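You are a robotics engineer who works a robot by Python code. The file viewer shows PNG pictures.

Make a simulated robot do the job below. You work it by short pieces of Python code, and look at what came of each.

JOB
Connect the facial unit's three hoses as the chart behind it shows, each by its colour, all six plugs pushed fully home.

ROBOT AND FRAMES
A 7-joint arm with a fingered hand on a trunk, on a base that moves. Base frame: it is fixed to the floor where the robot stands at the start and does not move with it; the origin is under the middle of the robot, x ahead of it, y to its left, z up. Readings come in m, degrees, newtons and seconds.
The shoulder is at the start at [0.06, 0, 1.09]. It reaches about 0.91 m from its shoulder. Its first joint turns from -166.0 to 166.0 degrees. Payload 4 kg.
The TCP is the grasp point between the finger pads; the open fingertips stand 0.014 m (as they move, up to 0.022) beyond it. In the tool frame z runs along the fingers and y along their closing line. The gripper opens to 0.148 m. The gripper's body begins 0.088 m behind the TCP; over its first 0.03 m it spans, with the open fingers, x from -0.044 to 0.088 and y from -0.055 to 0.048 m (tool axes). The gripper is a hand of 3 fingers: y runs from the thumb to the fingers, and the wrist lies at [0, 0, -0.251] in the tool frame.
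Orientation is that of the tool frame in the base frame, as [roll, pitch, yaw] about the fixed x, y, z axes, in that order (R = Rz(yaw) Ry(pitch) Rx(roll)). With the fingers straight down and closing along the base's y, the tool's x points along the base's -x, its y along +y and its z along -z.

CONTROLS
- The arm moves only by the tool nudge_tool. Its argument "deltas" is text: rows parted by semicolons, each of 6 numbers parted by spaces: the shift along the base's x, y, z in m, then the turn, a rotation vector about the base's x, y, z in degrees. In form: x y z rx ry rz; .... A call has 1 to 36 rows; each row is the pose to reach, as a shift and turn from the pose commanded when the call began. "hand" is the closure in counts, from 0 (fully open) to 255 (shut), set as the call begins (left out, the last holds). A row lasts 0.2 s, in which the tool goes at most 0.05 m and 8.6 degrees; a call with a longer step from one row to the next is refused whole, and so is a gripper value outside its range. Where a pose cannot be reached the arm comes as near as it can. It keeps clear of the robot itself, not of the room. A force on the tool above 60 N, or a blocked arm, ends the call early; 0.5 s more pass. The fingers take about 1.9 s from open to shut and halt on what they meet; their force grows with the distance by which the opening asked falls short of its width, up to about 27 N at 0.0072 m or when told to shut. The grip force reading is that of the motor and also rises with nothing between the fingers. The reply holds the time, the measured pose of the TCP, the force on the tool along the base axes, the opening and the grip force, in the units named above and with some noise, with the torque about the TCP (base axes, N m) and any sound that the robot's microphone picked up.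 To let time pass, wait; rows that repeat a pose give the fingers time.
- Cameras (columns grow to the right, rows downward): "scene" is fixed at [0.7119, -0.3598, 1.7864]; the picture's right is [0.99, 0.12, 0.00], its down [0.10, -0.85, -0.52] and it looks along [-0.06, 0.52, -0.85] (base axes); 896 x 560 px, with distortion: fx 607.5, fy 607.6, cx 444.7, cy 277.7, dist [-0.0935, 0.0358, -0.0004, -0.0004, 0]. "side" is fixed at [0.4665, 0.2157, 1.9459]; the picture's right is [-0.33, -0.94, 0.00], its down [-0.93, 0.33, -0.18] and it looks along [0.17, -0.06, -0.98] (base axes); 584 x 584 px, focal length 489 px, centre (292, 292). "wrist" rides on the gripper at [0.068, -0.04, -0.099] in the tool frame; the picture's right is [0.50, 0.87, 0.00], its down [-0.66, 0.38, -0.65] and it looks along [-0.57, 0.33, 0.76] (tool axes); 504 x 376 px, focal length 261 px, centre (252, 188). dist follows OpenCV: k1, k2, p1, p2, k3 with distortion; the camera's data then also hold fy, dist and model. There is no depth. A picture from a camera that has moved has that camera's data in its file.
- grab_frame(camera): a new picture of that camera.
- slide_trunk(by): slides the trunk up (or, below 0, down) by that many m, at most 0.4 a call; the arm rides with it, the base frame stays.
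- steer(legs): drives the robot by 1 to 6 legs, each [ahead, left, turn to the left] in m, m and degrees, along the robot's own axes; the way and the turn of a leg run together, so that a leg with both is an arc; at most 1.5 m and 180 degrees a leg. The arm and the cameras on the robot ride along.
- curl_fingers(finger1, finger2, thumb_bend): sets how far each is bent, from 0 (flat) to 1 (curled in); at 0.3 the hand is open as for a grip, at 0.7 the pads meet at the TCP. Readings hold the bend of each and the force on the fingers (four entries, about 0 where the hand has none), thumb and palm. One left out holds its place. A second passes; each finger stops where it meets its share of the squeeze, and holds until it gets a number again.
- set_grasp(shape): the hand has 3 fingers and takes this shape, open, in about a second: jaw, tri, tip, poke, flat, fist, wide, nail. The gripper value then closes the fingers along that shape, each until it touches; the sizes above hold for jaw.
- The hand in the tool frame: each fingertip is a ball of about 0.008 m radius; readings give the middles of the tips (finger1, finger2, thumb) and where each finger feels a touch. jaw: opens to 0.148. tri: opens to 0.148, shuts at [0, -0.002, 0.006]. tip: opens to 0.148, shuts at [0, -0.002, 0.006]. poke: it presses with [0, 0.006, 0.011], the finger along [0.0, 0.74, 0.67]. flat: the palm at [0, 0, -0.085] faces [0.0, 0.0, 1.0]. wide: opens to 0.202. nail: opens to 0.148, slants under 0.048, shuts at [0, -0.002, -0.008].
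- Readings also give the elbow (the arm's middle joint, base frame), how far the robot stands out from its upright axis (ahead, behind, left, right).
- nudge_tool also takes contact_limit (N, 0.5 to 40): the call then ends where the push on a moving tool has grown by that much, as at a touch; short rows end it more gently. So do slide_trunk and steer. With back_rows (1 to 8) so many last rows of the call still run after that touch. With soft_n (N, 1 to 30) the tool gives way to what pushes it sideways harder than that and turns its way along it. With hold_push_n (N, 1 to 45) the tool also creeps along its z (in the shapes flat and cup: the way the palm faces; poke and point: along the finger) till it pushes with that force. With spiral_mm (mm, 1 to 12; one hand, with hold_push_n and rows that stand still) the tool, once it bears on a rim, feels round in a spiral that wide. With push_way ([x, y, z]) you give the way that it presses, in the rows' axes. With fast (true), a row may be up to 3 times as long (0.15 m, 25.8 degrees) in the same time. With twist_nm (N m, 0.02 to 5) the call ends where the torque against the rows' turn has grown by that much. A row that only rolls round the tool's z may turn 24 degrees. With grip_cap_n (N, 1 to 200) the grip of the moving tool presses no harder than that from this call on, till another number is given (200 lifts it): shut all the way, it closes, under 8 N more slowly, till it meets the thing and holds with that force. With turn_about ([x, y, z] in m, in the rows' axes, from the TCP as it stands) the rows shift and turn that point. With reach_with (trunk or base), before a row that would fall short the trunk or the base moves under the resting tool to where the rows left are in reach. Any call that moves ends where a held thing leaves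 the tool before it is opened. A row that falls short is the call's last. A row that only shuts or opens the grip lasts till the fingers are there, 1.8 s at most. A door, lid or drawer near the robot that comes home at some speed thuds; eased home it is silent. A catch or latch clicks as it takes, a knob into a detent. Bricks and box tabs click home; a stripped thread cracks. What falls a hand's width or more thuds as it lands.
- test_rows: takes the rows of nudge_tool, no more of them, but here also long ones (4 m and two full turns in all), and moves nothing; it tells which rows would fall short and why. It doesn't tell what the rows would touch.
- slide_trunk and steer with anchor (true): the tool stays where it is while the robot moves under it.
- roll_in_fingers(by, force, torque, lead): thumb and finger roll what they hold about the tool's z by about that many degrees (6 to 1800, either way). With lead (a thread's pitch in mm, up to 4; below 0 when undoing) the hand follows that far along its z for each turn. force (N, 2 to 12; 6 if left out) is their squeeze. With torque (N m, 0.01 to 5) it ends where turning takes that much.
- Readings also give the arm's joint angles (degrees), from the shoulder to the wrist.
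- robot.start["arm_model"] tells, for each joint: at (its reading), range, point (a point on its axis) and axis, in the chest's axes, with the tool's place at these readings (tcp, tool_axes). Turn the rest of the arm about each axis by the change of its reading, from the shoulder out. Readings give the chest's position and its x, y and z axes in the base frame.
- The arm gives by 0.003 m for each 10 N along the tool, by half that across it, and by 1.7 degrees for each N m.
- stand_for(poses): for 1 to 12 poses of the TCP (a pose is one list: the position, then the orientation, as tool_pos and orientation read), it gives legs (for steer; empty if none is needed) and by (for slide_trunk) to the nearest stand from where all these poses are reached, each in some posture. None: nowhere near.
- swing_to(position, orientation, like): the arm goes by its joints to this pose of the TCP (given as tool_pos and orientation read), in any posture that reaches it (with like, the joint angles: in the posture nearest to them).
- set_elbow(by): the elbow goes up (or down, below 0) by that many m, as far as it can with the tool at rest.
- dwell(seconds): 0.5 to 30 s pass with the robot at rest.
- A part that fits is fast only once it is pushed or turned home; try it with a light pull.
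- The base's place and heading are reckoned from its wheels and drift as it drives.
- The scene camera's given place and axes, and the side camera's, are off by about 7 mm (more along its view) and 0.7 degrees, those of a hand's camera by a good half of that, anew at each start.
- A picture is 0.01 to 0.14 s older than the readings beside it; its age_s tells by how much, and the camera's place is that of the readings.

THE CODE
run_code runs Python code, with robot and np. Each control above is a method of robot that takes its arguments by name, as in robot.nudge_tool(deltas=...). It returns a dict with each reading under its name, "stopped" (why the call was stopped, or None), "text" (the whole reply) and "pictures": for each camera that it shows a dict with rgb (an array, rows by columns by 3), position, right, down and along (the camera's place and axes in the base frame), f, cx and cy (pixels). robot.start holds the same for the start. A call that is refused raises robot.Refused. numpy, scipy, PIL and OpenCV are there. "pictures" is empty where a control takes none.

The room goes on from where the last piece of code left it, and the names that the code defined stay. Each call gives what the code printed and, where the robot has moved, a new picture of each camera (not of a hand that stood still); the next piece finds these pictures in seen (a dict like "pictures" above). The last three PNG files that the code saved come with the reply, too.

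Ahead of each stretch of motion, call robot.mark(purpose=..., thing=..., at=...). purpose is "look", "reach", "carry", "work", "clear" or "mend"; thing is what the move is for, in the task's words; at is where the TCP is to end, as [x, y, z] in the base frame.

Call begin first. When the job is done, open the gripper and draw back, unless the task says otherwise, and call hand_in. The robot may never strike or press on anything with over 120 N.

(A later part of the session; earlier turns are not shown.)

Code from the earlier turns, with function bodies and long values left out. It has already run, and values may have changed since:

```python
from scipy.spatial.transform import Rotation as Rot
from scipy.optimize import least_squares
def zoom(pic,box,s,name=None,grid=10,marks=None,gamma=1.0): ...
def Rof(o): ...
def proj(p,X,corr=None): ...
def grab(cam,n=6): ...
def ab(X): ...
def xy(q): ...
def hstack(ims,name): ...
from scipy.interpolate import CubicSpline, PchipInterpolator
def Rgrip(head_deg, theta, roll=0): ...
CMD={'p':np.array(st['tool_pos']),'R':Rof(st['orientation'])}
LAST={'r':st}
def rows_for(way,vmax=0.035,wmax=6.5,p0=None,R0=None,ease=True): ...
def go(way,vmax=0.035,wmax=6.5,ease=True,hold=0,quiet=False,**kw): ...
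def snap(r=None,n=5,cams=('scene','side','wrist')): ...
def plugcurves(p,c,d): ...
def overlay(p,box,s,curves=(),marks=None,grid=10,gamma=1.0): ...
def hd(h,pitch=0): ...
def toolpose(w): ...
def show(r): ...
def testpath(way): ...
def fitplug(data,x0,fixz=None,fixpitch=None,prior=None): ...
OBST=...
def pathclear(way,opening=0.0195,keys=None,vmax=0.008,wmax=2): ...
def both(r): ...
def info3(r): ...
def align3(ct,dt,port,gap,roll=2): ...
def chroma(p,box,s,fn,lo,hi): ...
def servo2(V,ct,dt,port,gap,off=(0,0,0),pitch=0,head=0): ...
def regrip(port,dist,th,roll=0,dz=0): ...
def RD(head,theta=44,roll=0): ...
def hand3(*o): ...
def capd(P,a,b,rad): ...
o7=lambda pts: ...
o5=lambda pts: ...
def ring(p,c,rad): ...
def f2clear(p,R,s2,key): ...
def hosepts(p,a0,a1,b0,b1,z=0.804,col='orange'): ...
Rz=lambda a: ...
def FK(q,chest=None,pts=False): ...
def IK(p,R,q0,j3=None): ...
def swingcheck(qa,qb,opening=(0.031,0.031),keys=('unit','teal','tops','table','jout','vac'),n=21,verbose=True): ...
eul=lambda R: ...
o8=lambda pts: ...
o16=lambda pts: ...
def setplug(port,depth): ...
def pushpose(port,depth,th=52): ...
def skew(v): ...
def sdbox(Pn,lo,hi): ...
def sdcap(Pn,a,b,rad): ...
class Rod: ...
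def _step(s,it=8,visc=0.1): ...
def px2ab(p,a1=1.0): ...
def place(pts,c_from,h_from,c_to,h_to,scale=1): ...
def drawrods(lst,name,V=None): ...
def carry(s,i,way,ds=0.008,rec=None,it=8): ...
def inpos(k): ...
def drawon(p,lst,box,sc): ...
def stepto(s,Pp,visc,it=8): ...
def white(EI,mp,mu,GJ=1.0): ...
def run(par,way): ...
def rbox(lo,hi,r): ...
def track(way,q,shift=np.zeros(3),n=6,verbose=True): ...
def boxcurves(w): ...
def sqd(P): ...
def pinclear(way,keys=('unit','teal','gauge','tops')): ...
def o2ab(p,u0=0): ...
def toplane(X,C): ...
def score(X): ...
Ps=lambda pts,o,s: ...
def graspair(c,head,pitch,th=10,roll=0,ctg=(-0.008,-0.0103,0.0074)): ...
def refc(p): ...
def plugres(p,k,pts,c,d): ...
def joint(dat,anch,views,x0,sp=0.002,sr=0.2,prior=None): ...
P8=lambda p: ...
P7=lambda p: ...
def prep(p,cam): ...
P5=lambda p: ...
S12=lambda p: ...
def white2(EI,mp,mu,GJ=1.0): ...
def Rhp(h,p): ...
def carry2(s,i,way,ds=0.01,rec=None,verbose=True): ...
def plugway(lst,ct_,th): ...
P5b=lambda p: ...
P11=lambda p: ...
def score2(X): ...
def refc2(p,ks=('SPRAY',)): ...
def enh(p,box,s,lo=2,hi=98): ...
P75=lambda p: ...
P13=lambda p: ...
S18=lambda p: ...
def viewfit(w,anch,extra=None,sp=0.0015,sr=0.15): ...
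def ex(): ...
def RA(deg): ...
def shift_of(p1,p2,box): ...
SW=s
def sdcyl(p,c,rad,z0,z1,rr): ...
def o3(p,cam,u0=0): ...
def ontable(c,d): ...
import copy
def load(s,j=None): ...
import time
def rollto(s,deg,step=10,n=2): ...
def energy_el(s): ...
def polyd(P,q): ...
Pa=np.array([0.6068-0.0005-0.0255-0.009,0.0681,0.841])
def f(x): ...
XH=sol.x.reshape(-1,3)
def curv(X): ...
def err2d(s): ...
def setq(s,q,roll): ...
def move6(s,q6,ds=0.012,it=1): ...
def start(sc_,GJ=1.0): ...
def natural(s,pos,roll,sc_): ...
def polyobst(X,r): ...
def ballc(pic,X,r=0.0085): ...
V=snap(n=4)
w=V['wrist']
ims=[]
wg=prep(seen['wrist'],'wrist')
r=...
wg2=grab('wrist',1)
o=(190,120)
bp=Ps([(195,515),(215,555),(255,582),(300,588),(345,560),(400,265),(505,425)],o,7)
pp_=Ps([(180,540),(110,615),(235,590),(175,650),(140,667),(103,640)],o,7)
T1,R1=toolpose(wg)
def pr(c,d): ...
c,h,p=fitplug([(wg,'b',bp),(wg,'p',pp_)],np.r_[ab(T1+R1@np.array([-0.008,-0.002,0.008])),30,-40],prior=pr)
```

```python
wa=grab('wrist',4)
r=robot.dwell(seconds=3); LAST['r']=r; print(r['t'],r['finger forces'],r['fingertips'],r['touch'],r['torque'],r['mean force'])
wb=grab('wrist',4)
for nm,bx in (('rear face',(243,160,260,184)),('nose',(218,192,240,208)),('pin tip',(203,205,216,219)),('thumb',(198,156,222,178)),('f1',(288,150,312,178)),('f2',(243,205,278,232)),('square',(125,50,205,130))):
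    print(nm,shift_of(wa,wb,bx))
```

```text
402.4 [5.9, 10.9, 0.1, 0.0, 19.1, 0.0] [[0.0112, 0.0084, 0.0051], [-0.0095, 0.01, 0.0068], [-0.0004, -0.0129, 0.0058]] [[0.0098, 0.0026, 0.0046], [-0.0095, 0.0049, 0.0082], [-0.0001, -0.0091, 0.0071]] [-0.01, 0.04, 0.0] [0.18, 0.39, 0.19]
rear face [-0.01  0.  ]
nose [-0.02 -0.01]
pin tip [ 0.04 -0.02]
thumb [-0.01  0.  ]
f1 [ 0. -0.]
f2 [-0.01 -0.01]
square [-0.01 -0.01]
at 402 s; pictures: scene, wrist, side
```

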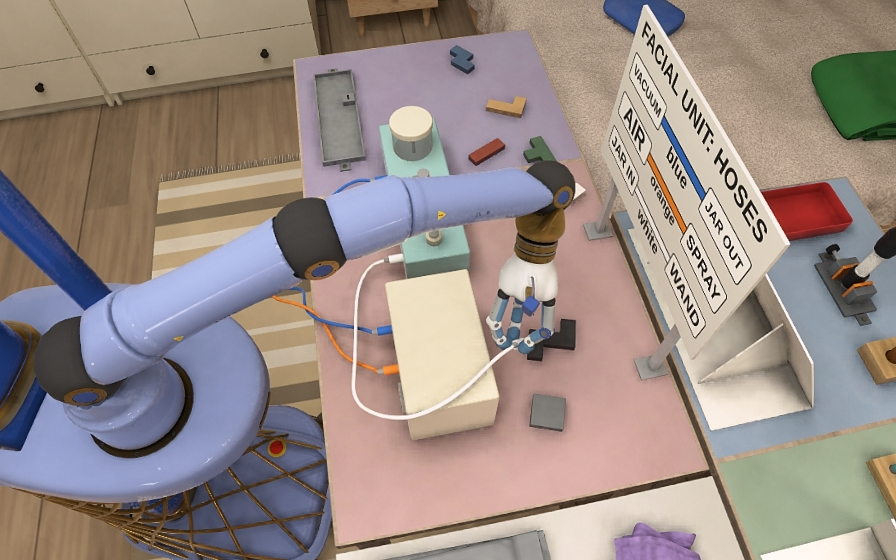

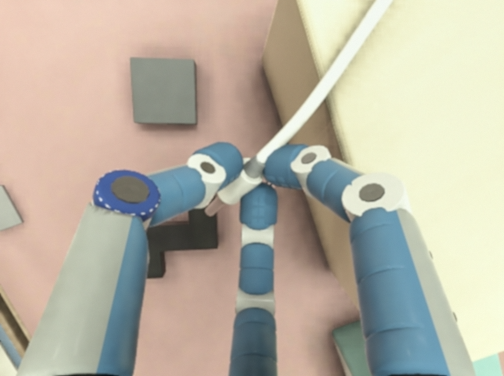

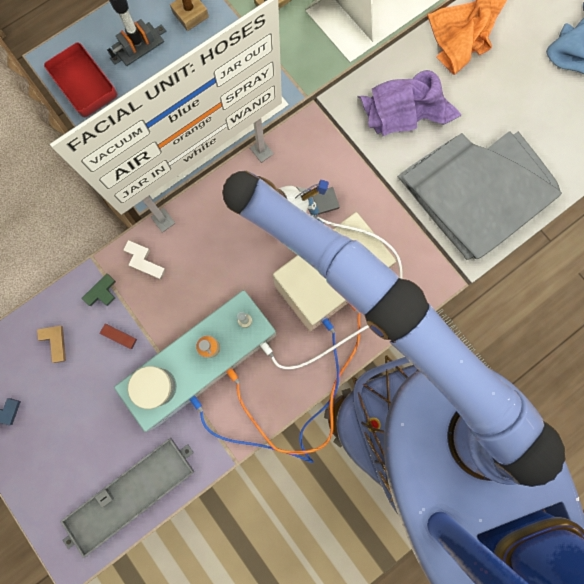

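```python
ct=np.array([-0.0085,-0.0019,0.0084]); dt=np.array([-0.9635,-0.0374,0.2652]); dt/=np.linalg.norm(dt); th=np.degrees(np.arctan2(dt[2],-dt[0]))
def ppose(q6):
    a_,b_,z_,h_,p_,rl=q6; R=Rgrip(h_,th+p_,0); d=hd(h_,p_); ax=np.cross(R@dt,d); n=np.linalg.norm(ax)
    if n>1e-9: R=Rot.from_rotvec(ax/n*np.arcsin(n)).as_matrix()@R
    R=Rot.from_rotvec(d*np.radians(rl)).as_matrix()@R
    return xy([a_,b_,z_])-R@ct,R
def curq(p=None,R=None):
    p=CMD['p'] if p is None else p; R=CMD['R'] if R is None else R
    d=ab(R@dt); q=np.r_[ab(p+R@ct),np.degrees(np.arctan2(d[1],d[0])),np.degrees(np.arcsin(d[2])),0]
    q[5]=np.degrees(Rot.from_matrix(R@ppose(q)[1].T).as_rotvec()@(R@dt)); return q
print(curq())
way=[ppose((0.748,-0.183,0.965,25,-24,-13)),ppose((0.712,-0.18,1.02,16,-2,-13))]
rg=LAST['r']; q0=np.array(rg['joint angles']); sh=np.array(rg['tool_pos'])-FK(q0)[0]
track(way,q0,sh); tt=testpath(way); print(tt,pathclear(way,(0.012,0.012,0.013),keys=('unit','tops','chart')),len(rows_for(way,0.014,4.5)))
if 'every row' in tt:
    robot.mark(purpose='carry',thing='second plug of the white hose, to JAR IN',at=[float(v) for v in ppose((0.553,0.3376,0.841,0,0,0))[0]])
    r=go(way,vmax=0.014,wmax=4.5); info3(r)
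    Rr_=Rof(r['orientation']); print('M tool',Rr_.T@np.array(r['torque']),'F tool',Rr_.T@np.array(r['contact_force']))
```

```text
[  0.7614  -0.1825   0.922   30.1014 -41.889  -18.2813]
[ 0.74  -0.184  0.974] [ -18.4   45.3    9.1   67.9  -21.3   72.7 -106.5] err 0 reach 0.71
[ 0.701 -0.18   1.026] [-15.2  21.8   8.6  98.9 -17.5  45.1 -94.2] err 0 reach 0.611
every row is in reach {'unit': 22.1, 'tops': 152.2, 'chart': 126.7} 12
t: 405.3 | tool_pos: [0.7219, 0.0411, 1.0264] | orientation: [-166.7, 12.2, -141.0] | contact_force: [-0.6, 0.4, 0.5] | torque: [-0.01, -0.03, 0.01] | finger_gap: 0.0092 | gripper_force: 17.8 | bend: [0.67, 0.67, 0.67] | finger forces: [6.1, 10.7, 0.0, 0.1, 19.0, 0.0] | fingertips: [[0.0112, 0.0084, 0.0051], [-0.0095, 0.01, 0.0068], [-0.0004, -0.0129, 0.0058]] | touch: [[0.0112, 0.0022, 0.0046], [-0.0086, 0.0053, 0.0073], [0.0, -0.0085, 0.0071]] | joint angles: [-14.7, 21.8, 9.4, 98.8, -18.3, 45.8, -93.4]
TCP ab [ 0.7005 -0.1791  1.0264] F ab [-0.451   0.5627  0.5   ]
0 tip [ 0.6891 -0.176   1.0173] touch [ 0.6909 -0.1817  1.0192] touch-tip tool [ 0.  -6.2 -0.5] up 1.9
1 tip [ 0.708  -0.1674  1.0197] touch [ 0.7087 -0.1722  1.0201] touch-tip tool [ 0.9 -4.7  0.5] up 0.4
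2 tip [ 0.7065 -0.1917  1.0239] touch [ 0.7051 -0.1879  1.0216] touch-tip tool [0.4 4.4 1.3] up -2.3
M tool [ 0.0239 -0.0201 -0.0111] F tool [ 0.1041  0.5471 -0.6781]
at 405 s; pictures: scene, wrist, side
```

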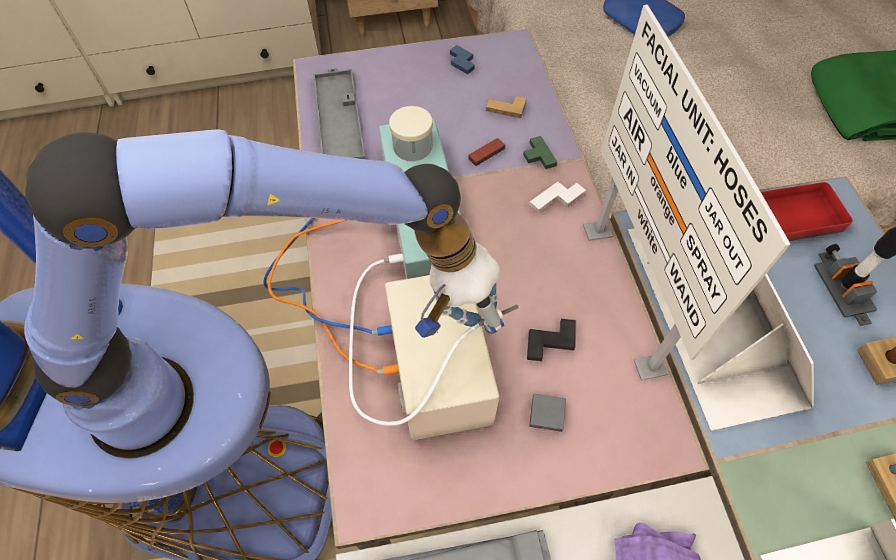

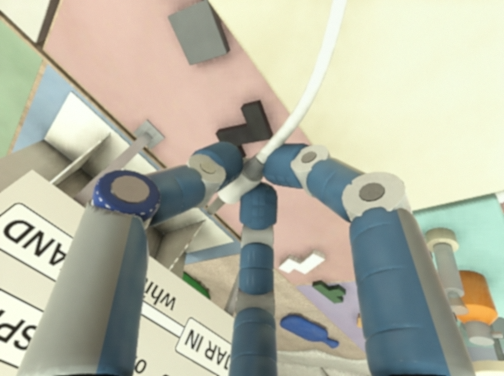

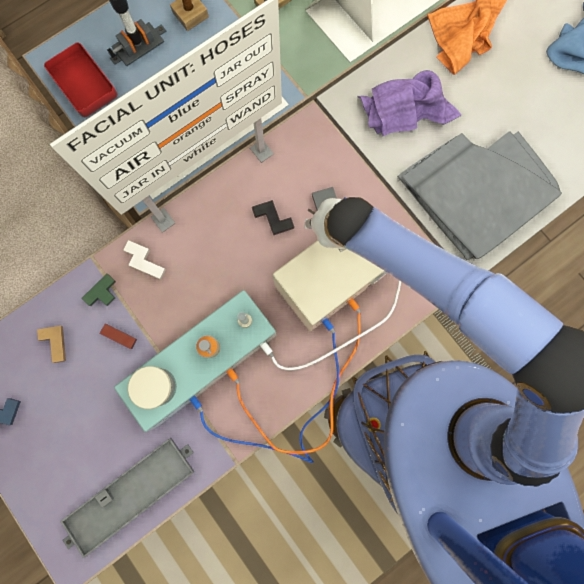

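```python
V1=snap(n=3); sc1,sd1,w1_=V1['scene'],V1['side'],V1['wrist']
zoom(sc1,(330,230,540,460),4).save('a.png')
zoom(sd1,(250,230,430,390),5).save('b.png')
zoom(w1_,(200,0,380,230),4).save('c.png')
```

```text
at 405 s; pictures: a.png, b.png, c.png
```

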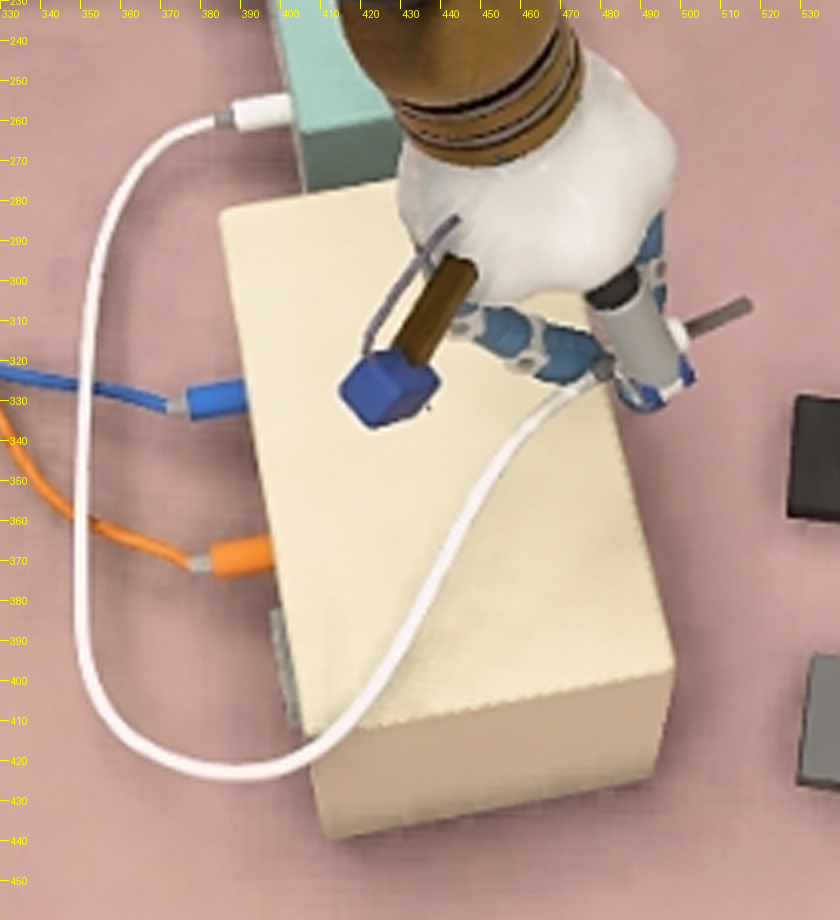

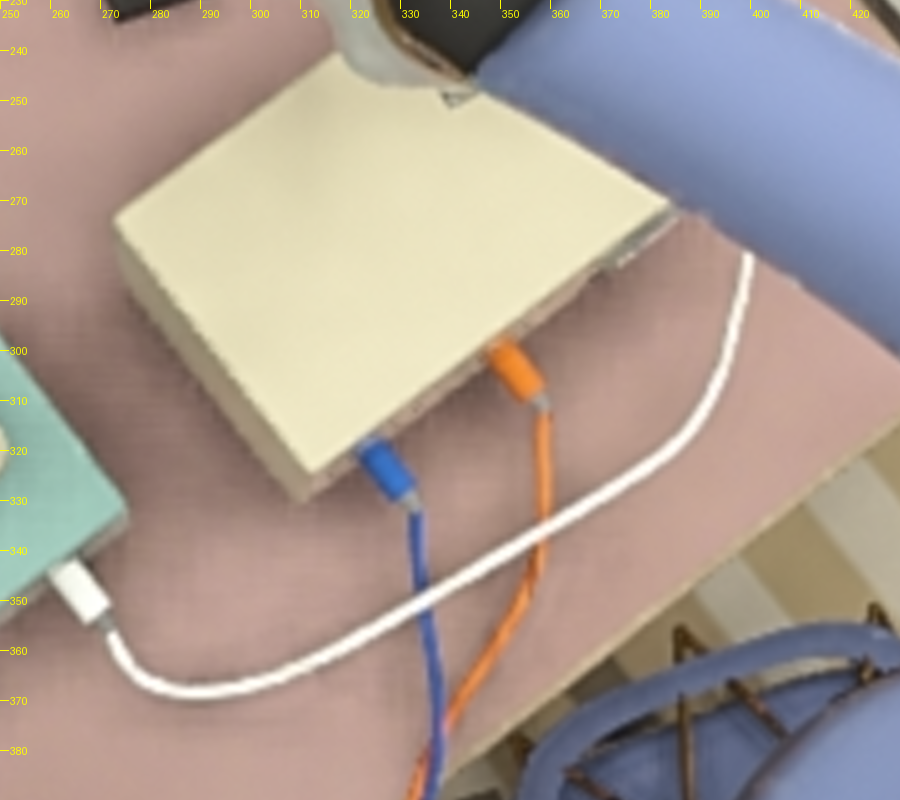

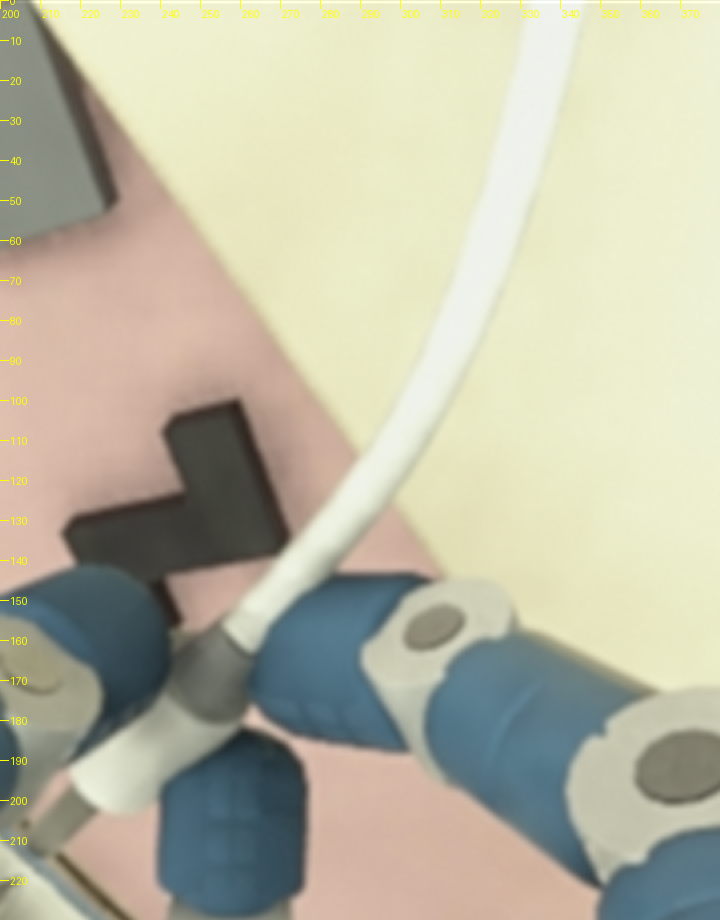

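```python
def fithose(obs,Pb,dB,X0,N=23):
    def f(x):
        X=x.reshape(-1,3); cs=xy(CubicSpline(np.arange(N),X)(np.linspace(0,N-1,150))); L=np.linalg.norm(np.diff(X,axis=0),axis=1)
        o=[]
        for pic,uv,sg,rng in obs:
            o.append(polyd(proj(pic,cs[rng[0]:rng[1]]),uv)/sg)
        o+=[(X[0]-Pa)/0.001,(X[-1]-Pb)/0.001,(L-L.mean())/0.0005,[(L.sum()-0.645)/0.003],np.diff(X,3,axis=0).ravel()/0.004]
        return np.concatenate(o)
    sol=least_squares(f,X0.ravel(),x_scale=1e-3); X=sol.x.reshape(-1,3); print('rms %.2f L %.3f'%(np.sqrt((sol.fun**2).mean()),np.linalg.norm(np.diff(X,axis=0),axis=1).sum())); return X
uS=Ps([(215,121),(170,137),(130,180),(102,250),(88,340),(82,440),(80,560),(84,660),(110,720),(160,757),(230,773),(300,760),(355,715),(405,635),(450,540),(500,455),(550,405),(590,378)],(330,230),4)
uD=Ps([(110,630),(135,675),(185,692),(250,684),(340,648),(430,598),(540,535),(630,480),(690,430),(725,360),(748,260)],(250,230),5)
uW=Ps([(553,5),(520,170),(470,310),(400,440),(320,545),(250,625)],(200,0),4)
T1,R1=toolpose(w1_); Pb=ab(T1+R1@(ct-dt*0.022))
Xi=XH+np.linspace(0,1,23)[:,None]**3*(Pb-XH[-1])
XH1=fithose([(sc1,uS,0.4,(0,150)),(sd1,uD,0.4,(0,150)),(w1_,uW,1.5,(118,150))],Pb,None,Xi); print(XH1.round(3)); print(curv(XH1).round(0))
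print('gap to unit',OBST['unit'](CubicSpline(np.arange(23),XH1)(np.linspace(0,22,100))).min())
hstack([overlay(sc1,(330,230,540,460),3.4,[proj(sc1,xy(XH1))]),overlay(sd1,(250,200,430,390),4.1,[proj(sd1,xy(XH1))])],'a.png')
e=XH1[-1]-XH1[-2]; print('end tangent',np.degrees(np.arctan2(e[1],e[0])),np.degrees(np.arcsin(e[2]/np.linalg.norm(e))))
for i in (20,19,18,17,16,15): e=XH1[i+1]-XH1[i]; print(i,np.degrees(np.arctan2(e[1],e[0])).round(0),np.degrees(np.arcsin(e[2]/np.linalg.norm(e))).round(0))
```

```text
rms 0.56 L 0.643
[[ 0.572  0.067  0.841]
 [ 0.546  0.068  0.828]
 [ 0.524  0.049  0.821]
 [ 0.512  0.023  0.821]
 [ 0.505 -0.005  0.825]
 [ 0.5   -0.033  0.83 ]
 [ 0.496 -0.062  0.835]
 [ 0.492 -0.091  0.836]
 [ 0.488 -0.12   0.836]
 [ 0.484 -0.149  0.835]
 [ 0.483 -0.178  0.837]
 [ 0.488 -0.206  0.844]
 [ 0.501 -0.229  0.856]
 [ 0.518 -0.246  0.873]
 [ 0.535 -0.259  0.893]
 [ 0.553 -0.268  0.914]
 [ 0.572 -0.27   0.936]
 [ 0.59  -0.264  0.958]
 [ 0.607 -0.25   0.977]
 [ 0.624 -0.231  0.991]
 [ 0.641 -0.21   1.003]
 [ 0.663 -0.194  1.014]
 [ 0.689 -0.185  1.024]]
[41. 26. 14.  6.  3.  5.  5.  0.  7. 17. 22. 15. 10.  8. 13. 17. 17. 13.  7. 13. 16.]
gap to unit 0.006542598564993896
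end tangent 19.248837922265547 19.698187055012955
20 37.0 22.0
19 51.0 23.0
18 49.0 30.0
17 40.0 40.0
16 18.0 49.0
15 -8.0 50.0
at 405 s; pictures: a.png
```

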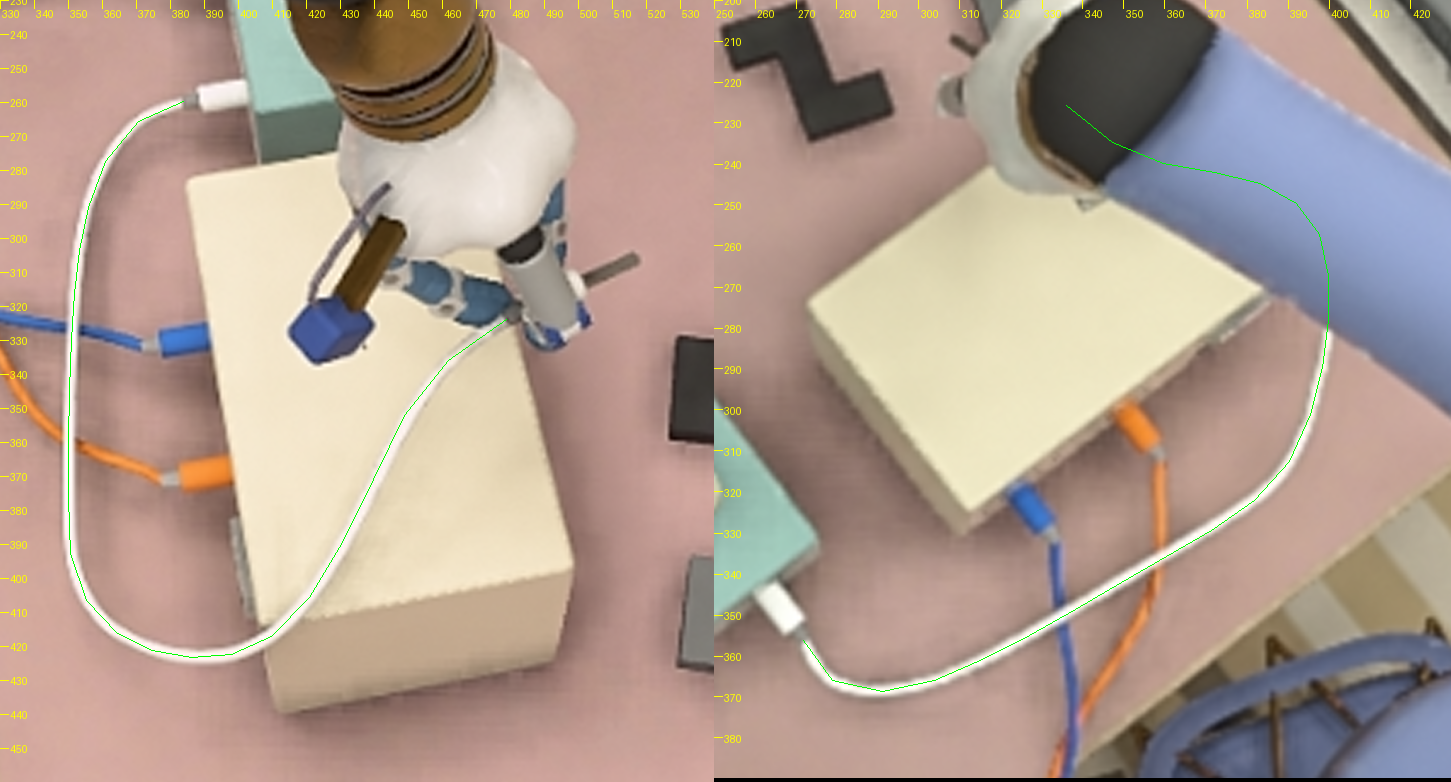

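```python
def dense(s,n=7,mp=0.2):
    li=[];off=[];rad=[];w=[]; l=s.len[1]
    for o,r_,ww in [(-0.038,0.0028,0.05),(-0.011,0.0071,0.5),(0.011,0.0071,0.45)]: li+=[0,s.M-1]; off+=[o,0.022-o]; rad+=[r_]*2; w+=[ww*mp]*2
    for i in range(1,s.M-1):
        for t in (np.arange(n)+0.5)/n: li.append(i); off.append(t*l); rad.append(0.0035); w.append(l/n)
    s.li=np.array(li); s.off=np.array(off); s.rad=np.array(rad); s.w=np.array(w); s.fr=[]
    s.Cf=np.where(np.arange(s.M)[None]<s.li[:,None],s.len[None],0)+(np.arange(s.M)[None]==s.li[:,None])*s.off[:,None]
def minrot(a,b):
    ax=np.cross(a,b); n=np.linalg.norm(ax); return np.eye(3) if n<1e-9 else Rot.from_rotvec(ax/n*np.arctan2(n,a@b)).as_matrix()
def shapeinto(s,X,dP):
    e=np.diff(X,axis=0); e/=np.linalg.norm(e,axis=1)[:,None]; T=list(e)+[dP]; R=[s.fix[0][1].copy()]
    for i,t in enumerate(T):
        Rn=R[-1]@s.Q[i]; R.append(minrot(Rn[:,0],t)@Rn)
    s.R=np.array(R); s.x0=s.fix[0][0].copy()
qc=curq(); print(qc)
cand={}
for sc_ in (0.25,0.5,1,2):
    s=copy.deepcopy(SW); dense(s); s.k=s.k*sc_; s.mu=1.0
    shapeinto(s,XH1+np.outer(np.exp(-((np.arange(23)-16)/3.)**2),[0,-0.003,-0.006]),ab(hd(qc[3],qc[4])))
    rel=Rhp(qc[3],qc[4]).T@s.R[-1]; rl=np.degrees(Rot.from_matrix(rel@SW.rel.T).as_rotvec()); s.rel0=SW.rel.copy()
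    s.fix[s.M-1]=(qc[:3],s.R[-1].copy()); s.cur=qc[:5].copy(); s.rollc=rl[0]
    for k in range(12): s.step(8)
    for drl in (0,):
        F,Mo=load(s); X=s.nodes()[1:-1]
        print(sc_,'roll',rl.round(0),'F',(F/sc_).round(2),'M',(Mo/sc_).round(3),'rms3d %.3f'%np.sqrt(((X-XH1)**2).sum(1).mean()),X[16].round(3))
    cand[sc_]=s
drawrods([s.nodes() for s in cand.values()]+[np.vstack([[0.5922,0.0681,0.841],XH1,qc[:3]])],'a.png')
```

```text
[  0.712  -0.18    1.02   16.     -2.    -13.   ]
0.25 roll [-29.  -0.  -0.] F [-0.86 -0.88 -2.  ] M [-0.    -0.092  0.07 ] rms3d 0.016 [ 0.571 -0.266  0.93 ]
0.5 roll [-29.  -0.  -0.] F [ 0.38  0.19 -0.68] M [ 0.013 -0.069 -0.016] rms3d 0.035 [ 0.554 -0.221  0.924]
1 roll [-29.  -0.  -0.] F [-0.31  0.36 -0.82] M [ 0.007 -0.069 -0.034] rms3d 0.060 [ 0.536 -0.196  0.941]
2 roll [-29.  -0.  -0.] F [-0.26  0.31 -0.48] M [ 0.004 -0.044 -0.033] rms3d 0.077 [ 0.525 -0.193  0.963]
at 405 s; pictures: a.png
```

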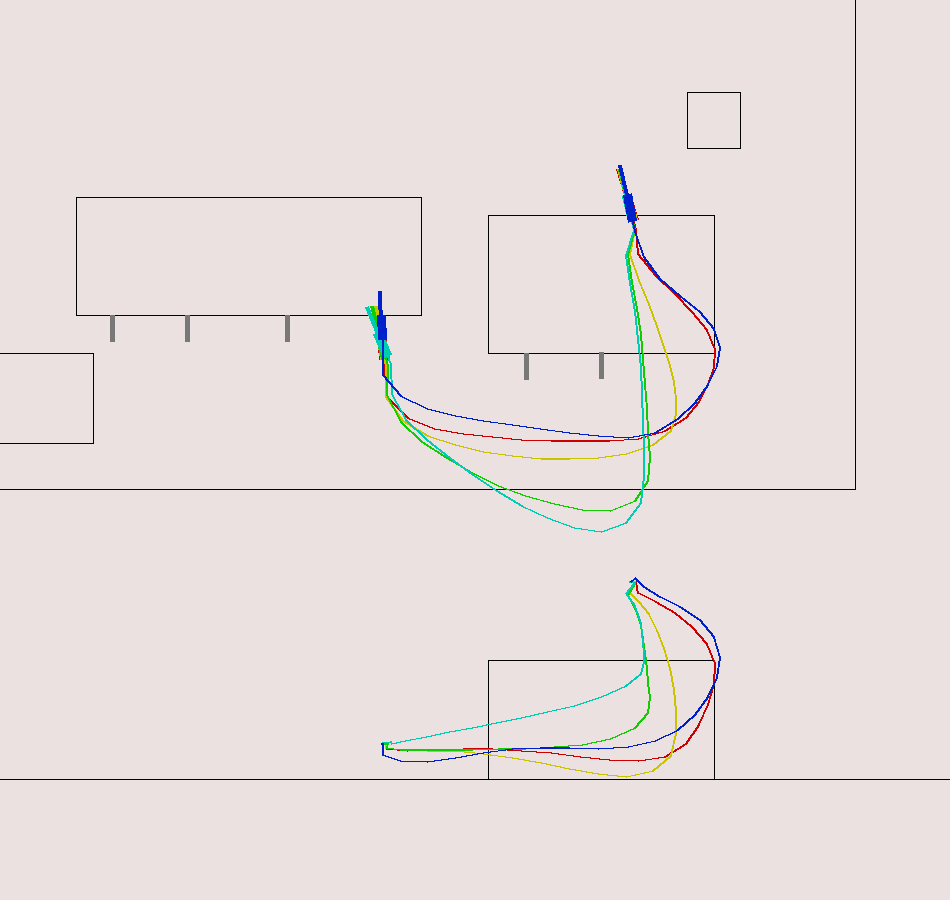

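```python
print(SW.rad[:6],SW.w[:6])
def mk(sc_,mu=1.5):
    s=copy.deepcopy(SW); r6=SW.rad[:6].copy(); dense(s); s.rad[:6]=r6; s.k=s.k*sc_; s.mu=mu
    shapeinto(s,XH1+np.outer(np.exp(-((np.arange(23)-16)/3.)**2),[0,-0.003,-0.008]),ab(hd(qc[3],qc[4])))
    rel=Rhp(qc[3],qc[4]).T@s.R[-1]; s.rel0=Rot.from_rotvec([np.radians(-qc[5]),0,0]).as_matrix()@rel
    setq(s,qc[:5],qc[5])
    for k in range(12): s.step(8)
    return s
def contacts(s):
    P=s.pts(); o={}
    for k,f in s.world.items():
        d=f(P[6:])[0]-s.rad[6:]
        if d.min()<0.0002: o[k]=round(float(2000*np.maximum(-d,0).sum()),2)
    return o
def run(s,path,rec=None):
    for q in path:
        move6(s,q,ds=0.01); F,Mo=load(s); X=s.nodes()
        if rec is not None: rec.append(X)
        print('  ',np.round(q,2),'F',F.round(2),'M',Mo.round(3),'unit gap %.0f'%(1000*s.world['unit'](s.pts()[6:])[0].min()),'zmin %.3f amin %.3f'%(X[4:,2].min(),X[:,0].min()),contacts(s))
path=[(0.665,-0.27,1.03,0,-2,-10),(0.61,-0.35,1.03,-15,-2,-8),(0.585,-0.365,1.09,-20,-3,-8),(0.61,-0.31,1.16,-18,-5,-10),(0.635,-0.17,1.20,-10,-5,-12),(0.62,0.0,1.22,0,0,-15),(0.57,0.16,1.19,10,5,-15),(0.52,0.30,1.10,15,8,-12),(0.50,0.35,0.97,12,5,-8),(0.535,0.34,0.865,3,0,-2),(0.553,0.3376,0.841,0,0,0)]
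t0=time.time()
for sc_,nm in ((0.25,'a.png'),(0.5,'b.png')):
    s=mk(sc_); X=s.nodes()[1:-1]; print(sc_,'rms3d %.3f'%np.sqrt(((X-XH1)**2).sum(1).mean()),contacts(s),load(s)); rec=[s.nodes()]
    run(s,path,rec); drawrods(rec,nm)
print(time.time()-t0)
```

```text
[-1.      0.0028 -1.      0.0071 -1.      0.0071] [0.0125 0.0125 0.125  0.125  0.1125 0.1125]
0.25 rms3d 0.009 {'unit': 0.67, 'st0': 0.03, 'st1': 0.03, 'st2': 0.13} (array([-0.1925, -0.2279, -0.4891]), array([-0.0003, -0.0228,  0.0182]))
   [  0.66  -0.27   1.03   0.    -2.   -10.  ] F [ 0.16  0.02 -0.25] M [ 0.004 -0.02  -0.   ] unit gap 36 zmin 0.804 amin 0.479 {'table': 0.23, 'st0': 0.0, 'st1': 0.21}
   [  0.61  -0.35   1.03 -15.    -2.    -8.  ] F [ 0.12  0.03 -0.26] M [ 0.005 -0.02  -0.005] unit gap 76 zmin 0.804 amin 0.478 {'table': 0.23, 'st0': 0.03, 'st1': 0.23}
   [  0.58  -0.36   1.09 -20.    -3.    -8.  ] F [-0.07  0.2  -0.66] M [ 0.003 -0.04  -0.015] unit gap 74 zmin 0.828 amin 0.455 {'st2': 0.1, 'st3': 0.0}
   [  0.61  -0.31   1.16 -18.    -5.   -10.  ] F [-0.11  0.19 -0.81] M [ 0.002 -0.046 -0.012] unit gap 88 zmin 0.836 amin 0.451 {}
   [  0.64  -0.17   1.2  -10.    -5.   -12.  ] F [-0.09  0.05 -0.79] M [ 0.    -0.046 -0.001] unit gap 106 zmin 0.838 amin 0.437 {}
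   [  0.62   0.     1.22   0.     0.   -15.  ] F [-0.18 -0.03 -0.73] M [-0.001 -0.039  0.004] unit gap 107 zmin 0.844 amin 0.379 {}
   [  0.57   0.16   1.19  10.     5.   -15.  ] F [-0.23  0.02 -0.69] M [-0.005 -0.035 -0.003] unit gap 108 zmin 0.837 amin 0.335 {}
   [  0.52   0.3    1.1   15.     8.   -12.  ] F [-0.2  -0.06 -0.63] M [-0.008 -0.034  0.002] unit gap 108 zmin 0.810 amin 0.337 {'sS': 0.11}
   [ 0.5   0.35  0.97 12.    5.   -8.  ] F [-0.07 -0.15 -0.42] M [-0.006 -0.023  0.015] unit gap 108 zmin 0.758 amin 0.338 {'table': 0.27, 'sS': 0.04}
   [ 0.54  0.34  0.86  3.    0.   -2.  ] F [ 0.16 -0.09 -0.29] M [-0.    -0.013  0.024] unit gap 108 zmin 0.734 amin 0.361 {'table': 0.23, 'sS': 0.2}
   [0.55 0.34 0.84 0.   0.   0.  ] F [ 0.09 -0.17 -0.29] M [-0.001 -0.009  0.027] unit gap 108 zmin 0.742 amin 0.353 {'table': 0.25, 'sS': 0.23}
0.5 rms3d 0.033 {'unit': 0.03, 'st3': 0.22} (array([-0.0165,  0.0805, -0.5332]), array([ 0.005 , -0.0429, -0.0063]))
   [  0.66  -0.27   1.03   0.    -2.   -10.  ] F [-0.03  0.17 -0.6 ] M [ 0.006 -0.048 -0.016] unit gap 38 zmin 0.807 amin 0.433 {'st3': 0.22}
   [  0.61  -0.35   1.03 -15.    -2.    -8.  ] F [-0.12  0.28 -0.66] M [ 0.006 -0.05  -0.025] unit gap 76 zmin 0.815 amin 0.412 {'st3': 0.13}
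   [  0.58  -0.36   1.09 -20.    -3.    -8.  ] F [-0.25  0.4  -0.85] M [ 0.004 -0.059 -0.033] unit gap 98 zmin 0.838 amin 0.408 {}
   [  0.61  -0.31   1.16 -18.    -5.   -10.  ] F [-0.21  0.32 -0.93] M [ 0.003 -0.065 -0.025] unit gap 101 zmin 0.851 amin 0.413 {}
   [  0.64  -0.17   1.2  -10.    -5.   -12.  ] F [-0.17  0.12 -0.89] M [ 0.    -0.064 -0.009] unit gap 106 zmin 0.856 amin 0.392 {}
   [  0.62   0.     1.22   0.     0.   -15.  ] F [-0.23  0.02 -0.82] M [-0.003 -0.056 -0.001] unit gap 107 zmin 0.861 amin 0.354 {}
   [  0.57   0.16   1.19  10.     5.   -15.  ] F [-0.26 -0.02 -0.77] M [-0.007 -0.051 -0.001] unit gap 108 zmin 0.851 amin 0.323 {}
   [  0.52   0.3    1.1   15.     8.   -12.  ] F [-0.24 -0.14 -0.72] M [-0.013 -0.051  0.008] unit gap 109 zmin 0.825 amin 0.325 {}
   [ 0.5   0.35  0.97 12.    5.   -8.  ] F [-0.02 -0.24 -0.43] M [-0.011 -0.033  0.029] unit gap 109 zmin 0.765 amin 0.326 {'table': 0.18, 'sS': 0.2}
   [ 0.54  0.34  0.86  3.    0.   -2.  ] F [ 0.24 -0.17 -0.25] M [-0.005 -0.014  0.042] unit gap 109 zmin 0.749 amin 0.345 {'table': 0.11, 'sS': 0.41}
   [0.55 0.34 0.84 0.   0.   0.  ] F [ 0.24 -0.18 -0.3 ] M [-0.001 -0.013  0.045] unit gap 109 zmin 0.755 amin 0.342 {'sS': 0.53}
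20.21256947517395
at 405 s; pictures: a.png, b.png
```

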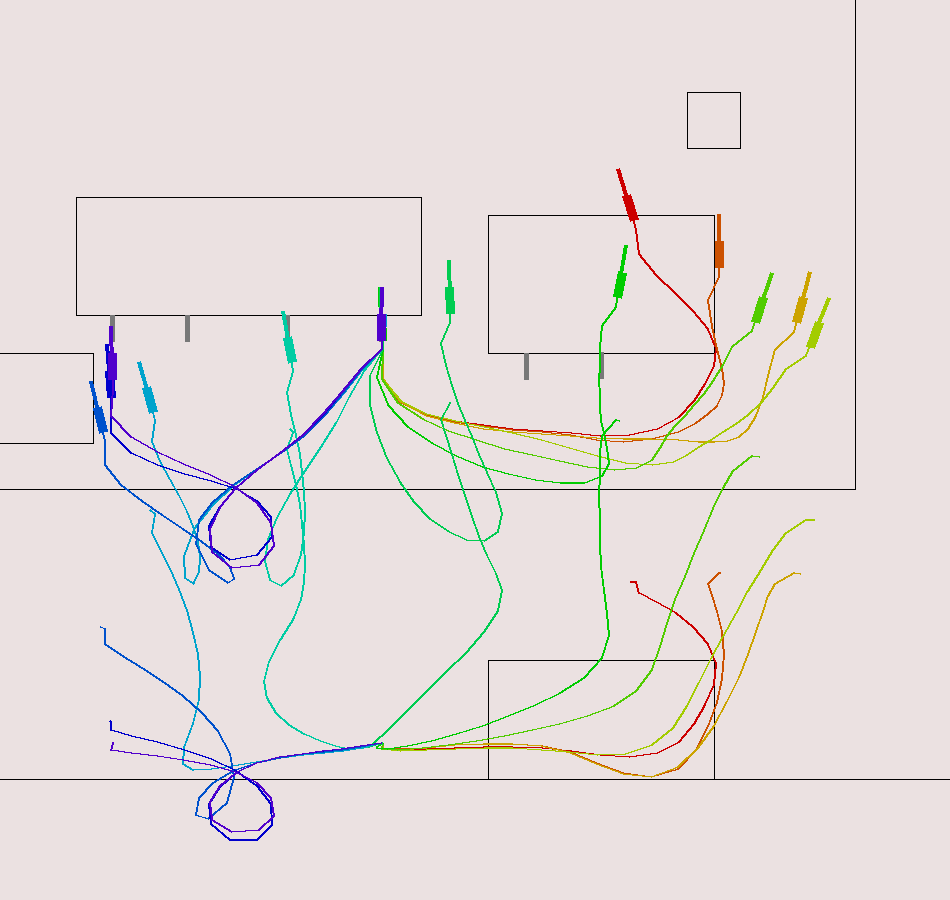

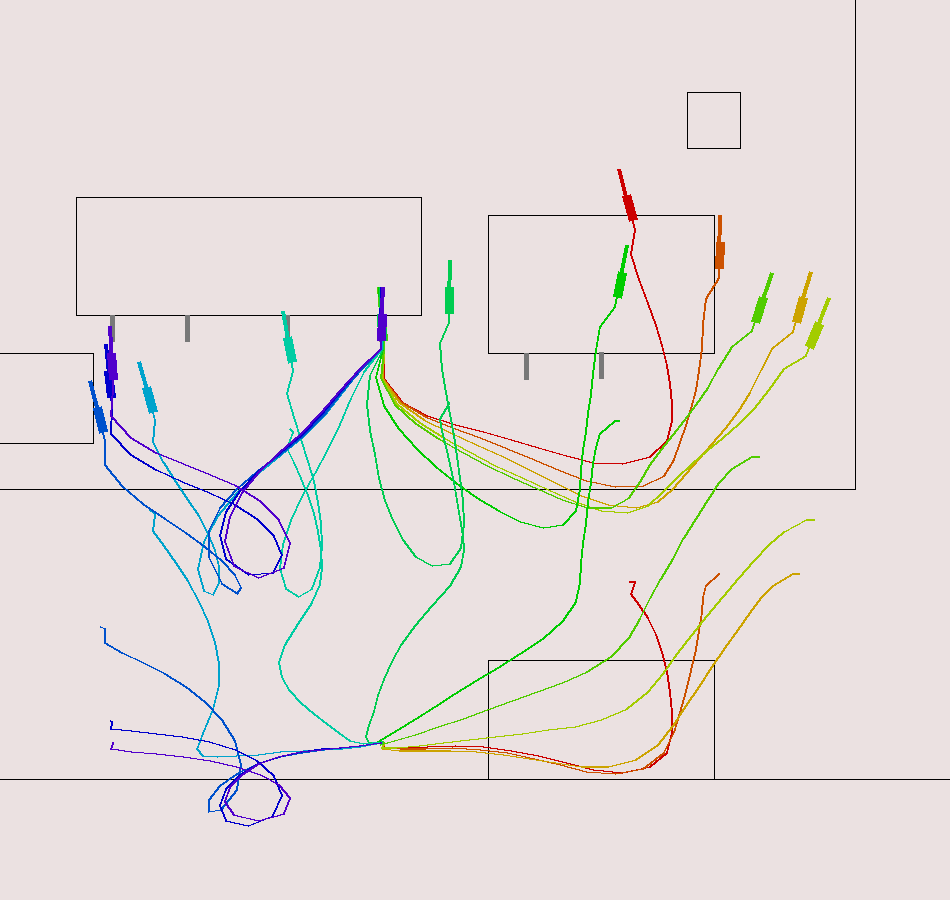

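```python
way=[ppose((0.672,-0.265,1.028,2,-1,-11)),ppose((0.615,-0.34,1.035,-12,0,-8))]
rg=LAST['r']; q0=np.array(rg['joint angles']); sh=np.array(rg['tool_pos'])-FK(q0)[0]
qs=track(way,q0,sh); tt=testpath(way); print(tt,pathclear(way,(0.012,0.012,0.013),keys=('unit','tops','chart')),len(rows_for(way,0.018,4.5)))
if 'every row' in tt and min(q[1] for q in qs)>4:
    robot.mark(purpose='mend',thing='white hose, caught on the corner of the unit',at=[float(v) for v in way[-1][0]])
    r=go(way,vmax=0.018,wmax=4.5); info3(r)
    Rr_=Rof(r['orientation']); print('M tool',Rr_.T@np.array(r['torque']),'F tool',Rr_.T@np.array(r['contact_force']))
```

```text
[ 0.662 -0.263  1.034] [ -7.5  15.9   5.3 105.8 -14.   43.4 -92. ] err 0 reach 0.602
[ 0.605 -0.336  1.041] [ -0.1   9.7   0.7 112.8  -9.   41.9 -92.1] err 0 reach 0.589
every row is in reach {'unit': 76.1, 'tops': 201.0, 'chart': 240.0} 13
t: 408.4 | tool_pos: [0.677, -0.1364, 1.0409] | orientation: [-171.5, 14.7, -170.3] | contact_force: [-0.6, 0.2, -0.1] | torque: [0.0, 0.03, -0.04] | finger_gap: 0.0093 | gripper_force: 17.0 | bend: [0.67, 0.67, 0.67] | finger forces: [5.7, 9.9, 0.1, 0.0, 18.7, 0.1] | fingertips: [[0.0127, 0.0078, 0.0048], [-0.0095, 0.01, 0.0068], [-0.0004, -0.0129, 0.0058]] | touch: [[0.0114, 0.0033, 0.005], [-0.0095, 0.0048, 0.0083], [0.0001, -0.0093, 0.0065]] | joint angles: [0.1, 9.7, 1.4, 112.5, -9.6, 42.4, -91.1]
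TCP ab [ 0.6041 -0.3347  1.0409] F ab [-0.5114  0.3721 -0.1   ]
0 tip [ 0.5943 -0.3263  1.032 ] touch [ 0.5949 -0.3309  1.0328] touch-tip tool [-1.3 -4.5  0.2] up 0.8
1 tip [ 0.6165 -0.3275  1.0354] touch [ 0.6159 -0.3328  1.0347] touch-tip tool [ 0.  -5.2  1.5] up -0.7
2 tip [ 0.6035 -0.3484  1.0373] touch [ 0.6038 -0.3449  1.036 ] touch-tip tool [0.5 3.6 0.7] up -1.3
M tool [0.0053 0.0352 0.0352] F tool [ 0.5648  0.2883 -0.0884]
at 409 s; pictures: scene, wrist, side
```

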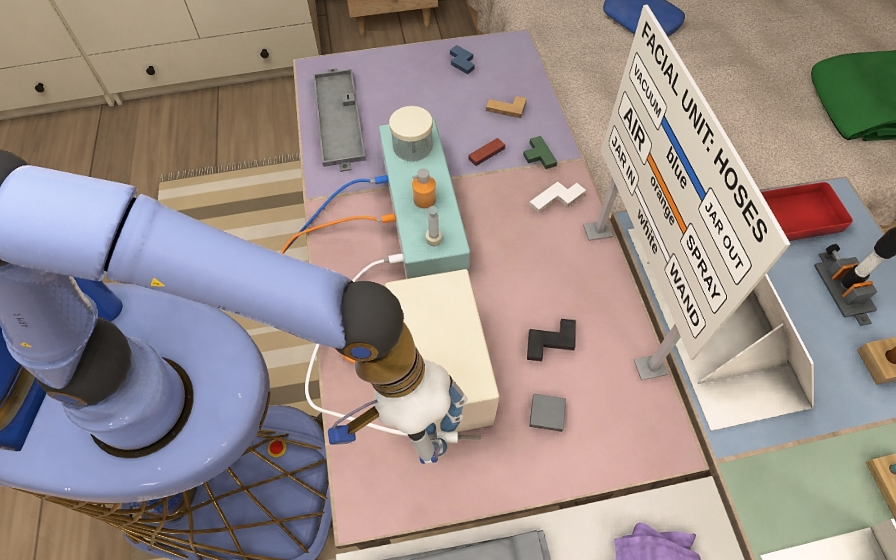

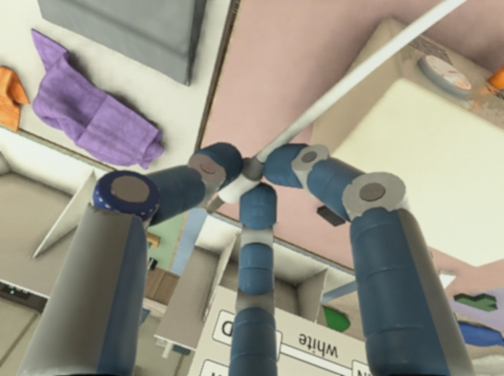

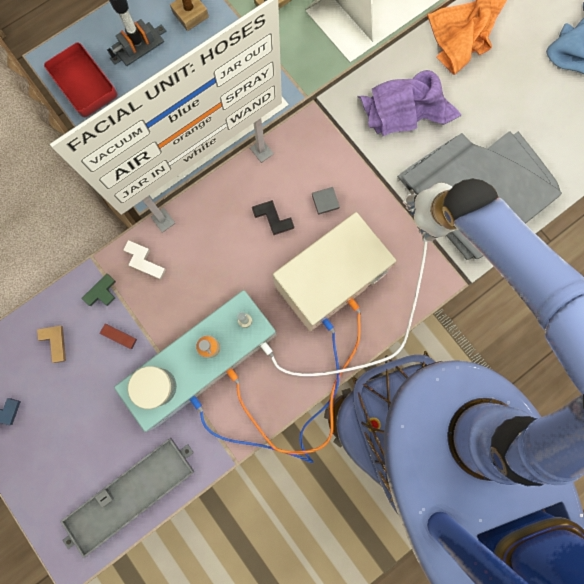

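```python
rg=LAST['r']; q0=np.array(rg['joint angles']); sh=np.array(rg['tool_pos'])-FK(q0)[0]
pathA=[(0.622,-0.345,1.10,-15,0,-8),(0.645,-0.30,1.165,-15,0,-10),(0.66,-0.17,1.20,-8,0,-12),(0.64,0.0,1.215,2,4,-15),(0.58,0.16,1.19,10,10,-15)]
pathB=[(0.525,0.295,1.10,15,12,-12),(0.505,0.345,0.97,12,8,-8),(0.535,0.34,0.865,3,1,-2),(0.6047-0.011-0.04075,0.3376,0.841,0,0,0)]
wayA=[ppose(q) for q in pathA]; wayB=[ppose(q) for q in pathB]
qs=track(wayA+wayB,q0,sh)
print(testpath(wayA+wayB)); print(pathclear(wayA+wayB,(0.012,0.012,0.013),keys=('unit','teal','tops','chart','jout','table')),pinclear(wayA+wayB)); print(len(rows_for(wayA,0.02,4)))
for sc_,nm in ((0.3,'a.png'),(0.6,'b.png')):
    s=mk(sc_); rec=[]; run(s,[(0.672,-0.265,1.028,2,-1,-11),(0.615,-0.34,1.035,-12,0,-8)],rec); 
    if sc_==0.3: ims=[]
    ims.append(overlay(prep(seen['side'],'side'),(250,200,450,400),3.5,[proj(prep(seen['side'],'side'),xy(s.nodes()))]))
    run(s,pathA+pathB,rec); drawrods(rec,nm)
hstack(ims,'c.png')
```

```text
[ 0.612 -0.34   1.106] [  0.1   7.6   1.4 103.1  -8.6  53.9 -90.5] err 0 reach 0.622
[ 0.636 -0.295  1.17 ] [ -5.4   8.2   4.4  91.  -12.5  66.9 -82.9] err 0 reach 0.65
[ 0.65  -0.166  1.205] [-17.5  10.4  11.8  82.6 -18.1  76.7 -71.9] err 0 reach 0.643
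[0.629 0.003 1.22 ] [-35.   14.4  20.3  76.8 -27.9  82.1 -56.8] err 0 reach 0.607
[0.568 0.161 1.193] [-53.3  20.9  25.9  75.1 -38.   81.8 -39. ] err 0 reach 0.553
[0.513 0.295 1.103] [-68.1  34.9  26.7  70.5 -45.6  76.5 -24.6] err 0 reach 0.52
[0.494 0.345 0.974] [-71.9  48.2  25.2  68.9 -46.8  67.4 -14.4] err 0 reach 0.511
[0.524 0.341 0.871] [-66.7  58.5  24.8  66.3 -43.4  57.8 -10. ] err 0 reach 0.537
[0.542 0.339 0.847] [-65.1  61.6  24.4  64.4 -42.9  55.1  -9.1] err 0 reach 0.549
every row is in reach
{'unit': 118.0, 'teal': 31.4, 'tops': 50.0, 'table': 29.3, 'jout': 7.4, 'chart': 279.1} {'unit': 131.6, 'teal': 8.0, 'gauge': 160.7, 'tops': 43.3}
34
   [  0.67  -0.26   1.03   2.    -1.   -11.  ] F [ 0.19  0.03 -0.23] M [ 0.005 -0.021 -0.002] unit gap 34 zmin 0.804 amin 0.476 {'table': 0.24, 'st1': 0.24}
   [  0.62  -0.34   1.03 -12.     0.    -8.  ] F [ 0.14  0.04 -0.23] M [ 0.006 -0.021 -0.006] unit gap 76 zmin 0.804 amin 0.478 {'table': 0.27, 'st1': 0.28}
   [  0.62  -0.34   1.1  -15.     0.    -8.  ] F [-0.13  0.22 -0.7 ] M [ 0.003 -0.043 -0.016] unit gap 67 zmin 0.833 amin 0.463 {'st2': 0.06, 'st3': 0.05}
   [  0.64  -0.3    1.16 -15.     0.   -10.  ] F [-0.22  0.21 -0.82] M [ 0.002 -0.047 -0.013] unit gap 82 zmin 0.840 amin 0.460 {}
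   [  0.66  -0.17   1.2   -8.     0.   -12.  ] F [-0.19  0.06 -0.8 ] M [ 0.001 -0.047 -0.002] unit gap 104 zmin 0.843 amin 0.443 {}
   [  0.64   0.     1.22   2.     4.   -15.  ] F [-0.25 -0.02 -0.72] M [-0.001 -0.039  0.004] unit gap 107 zmin 0.848 amin 0.385 {}
   [  0.58   0.16   1.19  10.    10.   -15.  ] F [-0.31  0.02 -0.67] M [-0.005 -0.035 -0.003] unit gap 108 zmin 0.841 amin 0.336 {}
   [  0.52   0.3    1.1   15.    12.   -12.  ] F [-0.26 -0.06 -0.63] M [-0.009 -0.036  0.002] unit gap 108 zmin 0.813 amin 0.338 {'sS': 0.08}
   [ 0.5   0.34  0.97 12.    8.   -8.  ] F [-0.07 -0.16 -0.41] M [-0.006 -0.023  0.018] unit gap 108 zmin 0.760 amin 0.341 {'table': 0.23, 'sS': 0.04}
   [ 0.54  0.34  0.86  3.    1.   -2.  ] F [ 0.21 -0.09 -0.24] M [-0.001 -0.01   0.028] unit gap 108 zmin 0.741 amin 0.360 {'table': 0.33, 'sS': 0.15}
   [0.55 0.34 0.84 0.   0.   0.  ] F [ 0.21 -0.09 -0.26] M [-0.    -0.009  0.028] unit gap 108 zmin 0.748 amin 0.353 {'table': 0.1, 'sS': 0.24}
   [  0.67  -0.26   1.03   2.    -1.   -11.  ] F [-0.12  0.25 -0.67] M [ 0.006 -0.054 -0.024] unit gap 37 zmin 0.816 amin 0.421 {'st3': 0.13}
   [  0.62  -0.34   1.03 -12.     0.    -8.  ] F [-0.25  0.39 -0.76] M [ 0.006 -0.056 -0.035] unit gap 73 zmin 0.822 amin 0.405 {'st3': 0.02}
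   [  0.62  -0.34   1.1  -15.     0.    -8.  ] F [-0.33  0.43 -0.88] M [ 0.004 -0.062 -0.036] unit gap 97 zmin 0.842 amin 0.417 {}
   [  0.64  -0.3    1.16 -15.     0.   -10.  ] F [-0.36  0.35 -0.95] M [ 0.003 -0.066 -0.028] unit gap 98 zmin 0.855 amin 0.424 {}
   [  0.66  -0.17   1.2   -8.     0.   -12.  ] F [-0.3   0.15 -0.91] M [ 0.001 -0.065 -0.011] unit gap 105 zmin 0.860 amin 0.402 {}
   [  0.64   0.     1.22   2.     4.   -15.  ] F [-0.33  0.03 -0.82] M [-0.003 -0.056 -0.001] unit gap 107 zmin 0.864 amin 0.362 {}
   [  0.58   0.16   1.19  10.    10.   -15.  ] F [-0.36 -0.02 -0.76] M [-0.008 -0.051 -0.   ] unit gap 108 zmin 0.854 amin 0.326 {}
   [  0.52   0.3    1.1   15.    12.   -12.  ] F [-0.31 -0.16 -0.72] M [-0.014 -0.052  0.011] unit gap 109 zmin 0.830 amin 0.323 {}
   [ 0.5   0.34  0.97 12.    8.   -8.  ] F [-0.05 -0.27 -0.44] M [-0.013 -0.035  0.033] unit gap 109 zmin 0.765 amin 0.324 {'table': 0.06, 'sS': 0.39}
   [ 0.54  0.34  0.86  3.    1.   -2.  ] F [ 0.25 -0.21 -0.25] M [-0.006 -0.015  0.05 ] unit gap 109 zmin 0.754 amin 0.340 {'sS': 0.65}
   [0.55 0.34 0.84 0.   0.   0.  ] F [ 0.27 -0.22 -0.28] M [-0.002 -0.012  0.053] unit gap 109 zmin 0.763 amin 0.337 {'sS': 0.51, 'lo2': 0.01}
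at 411 s; pictures: scene, wrist, side, a.png, b.png, c.png
```

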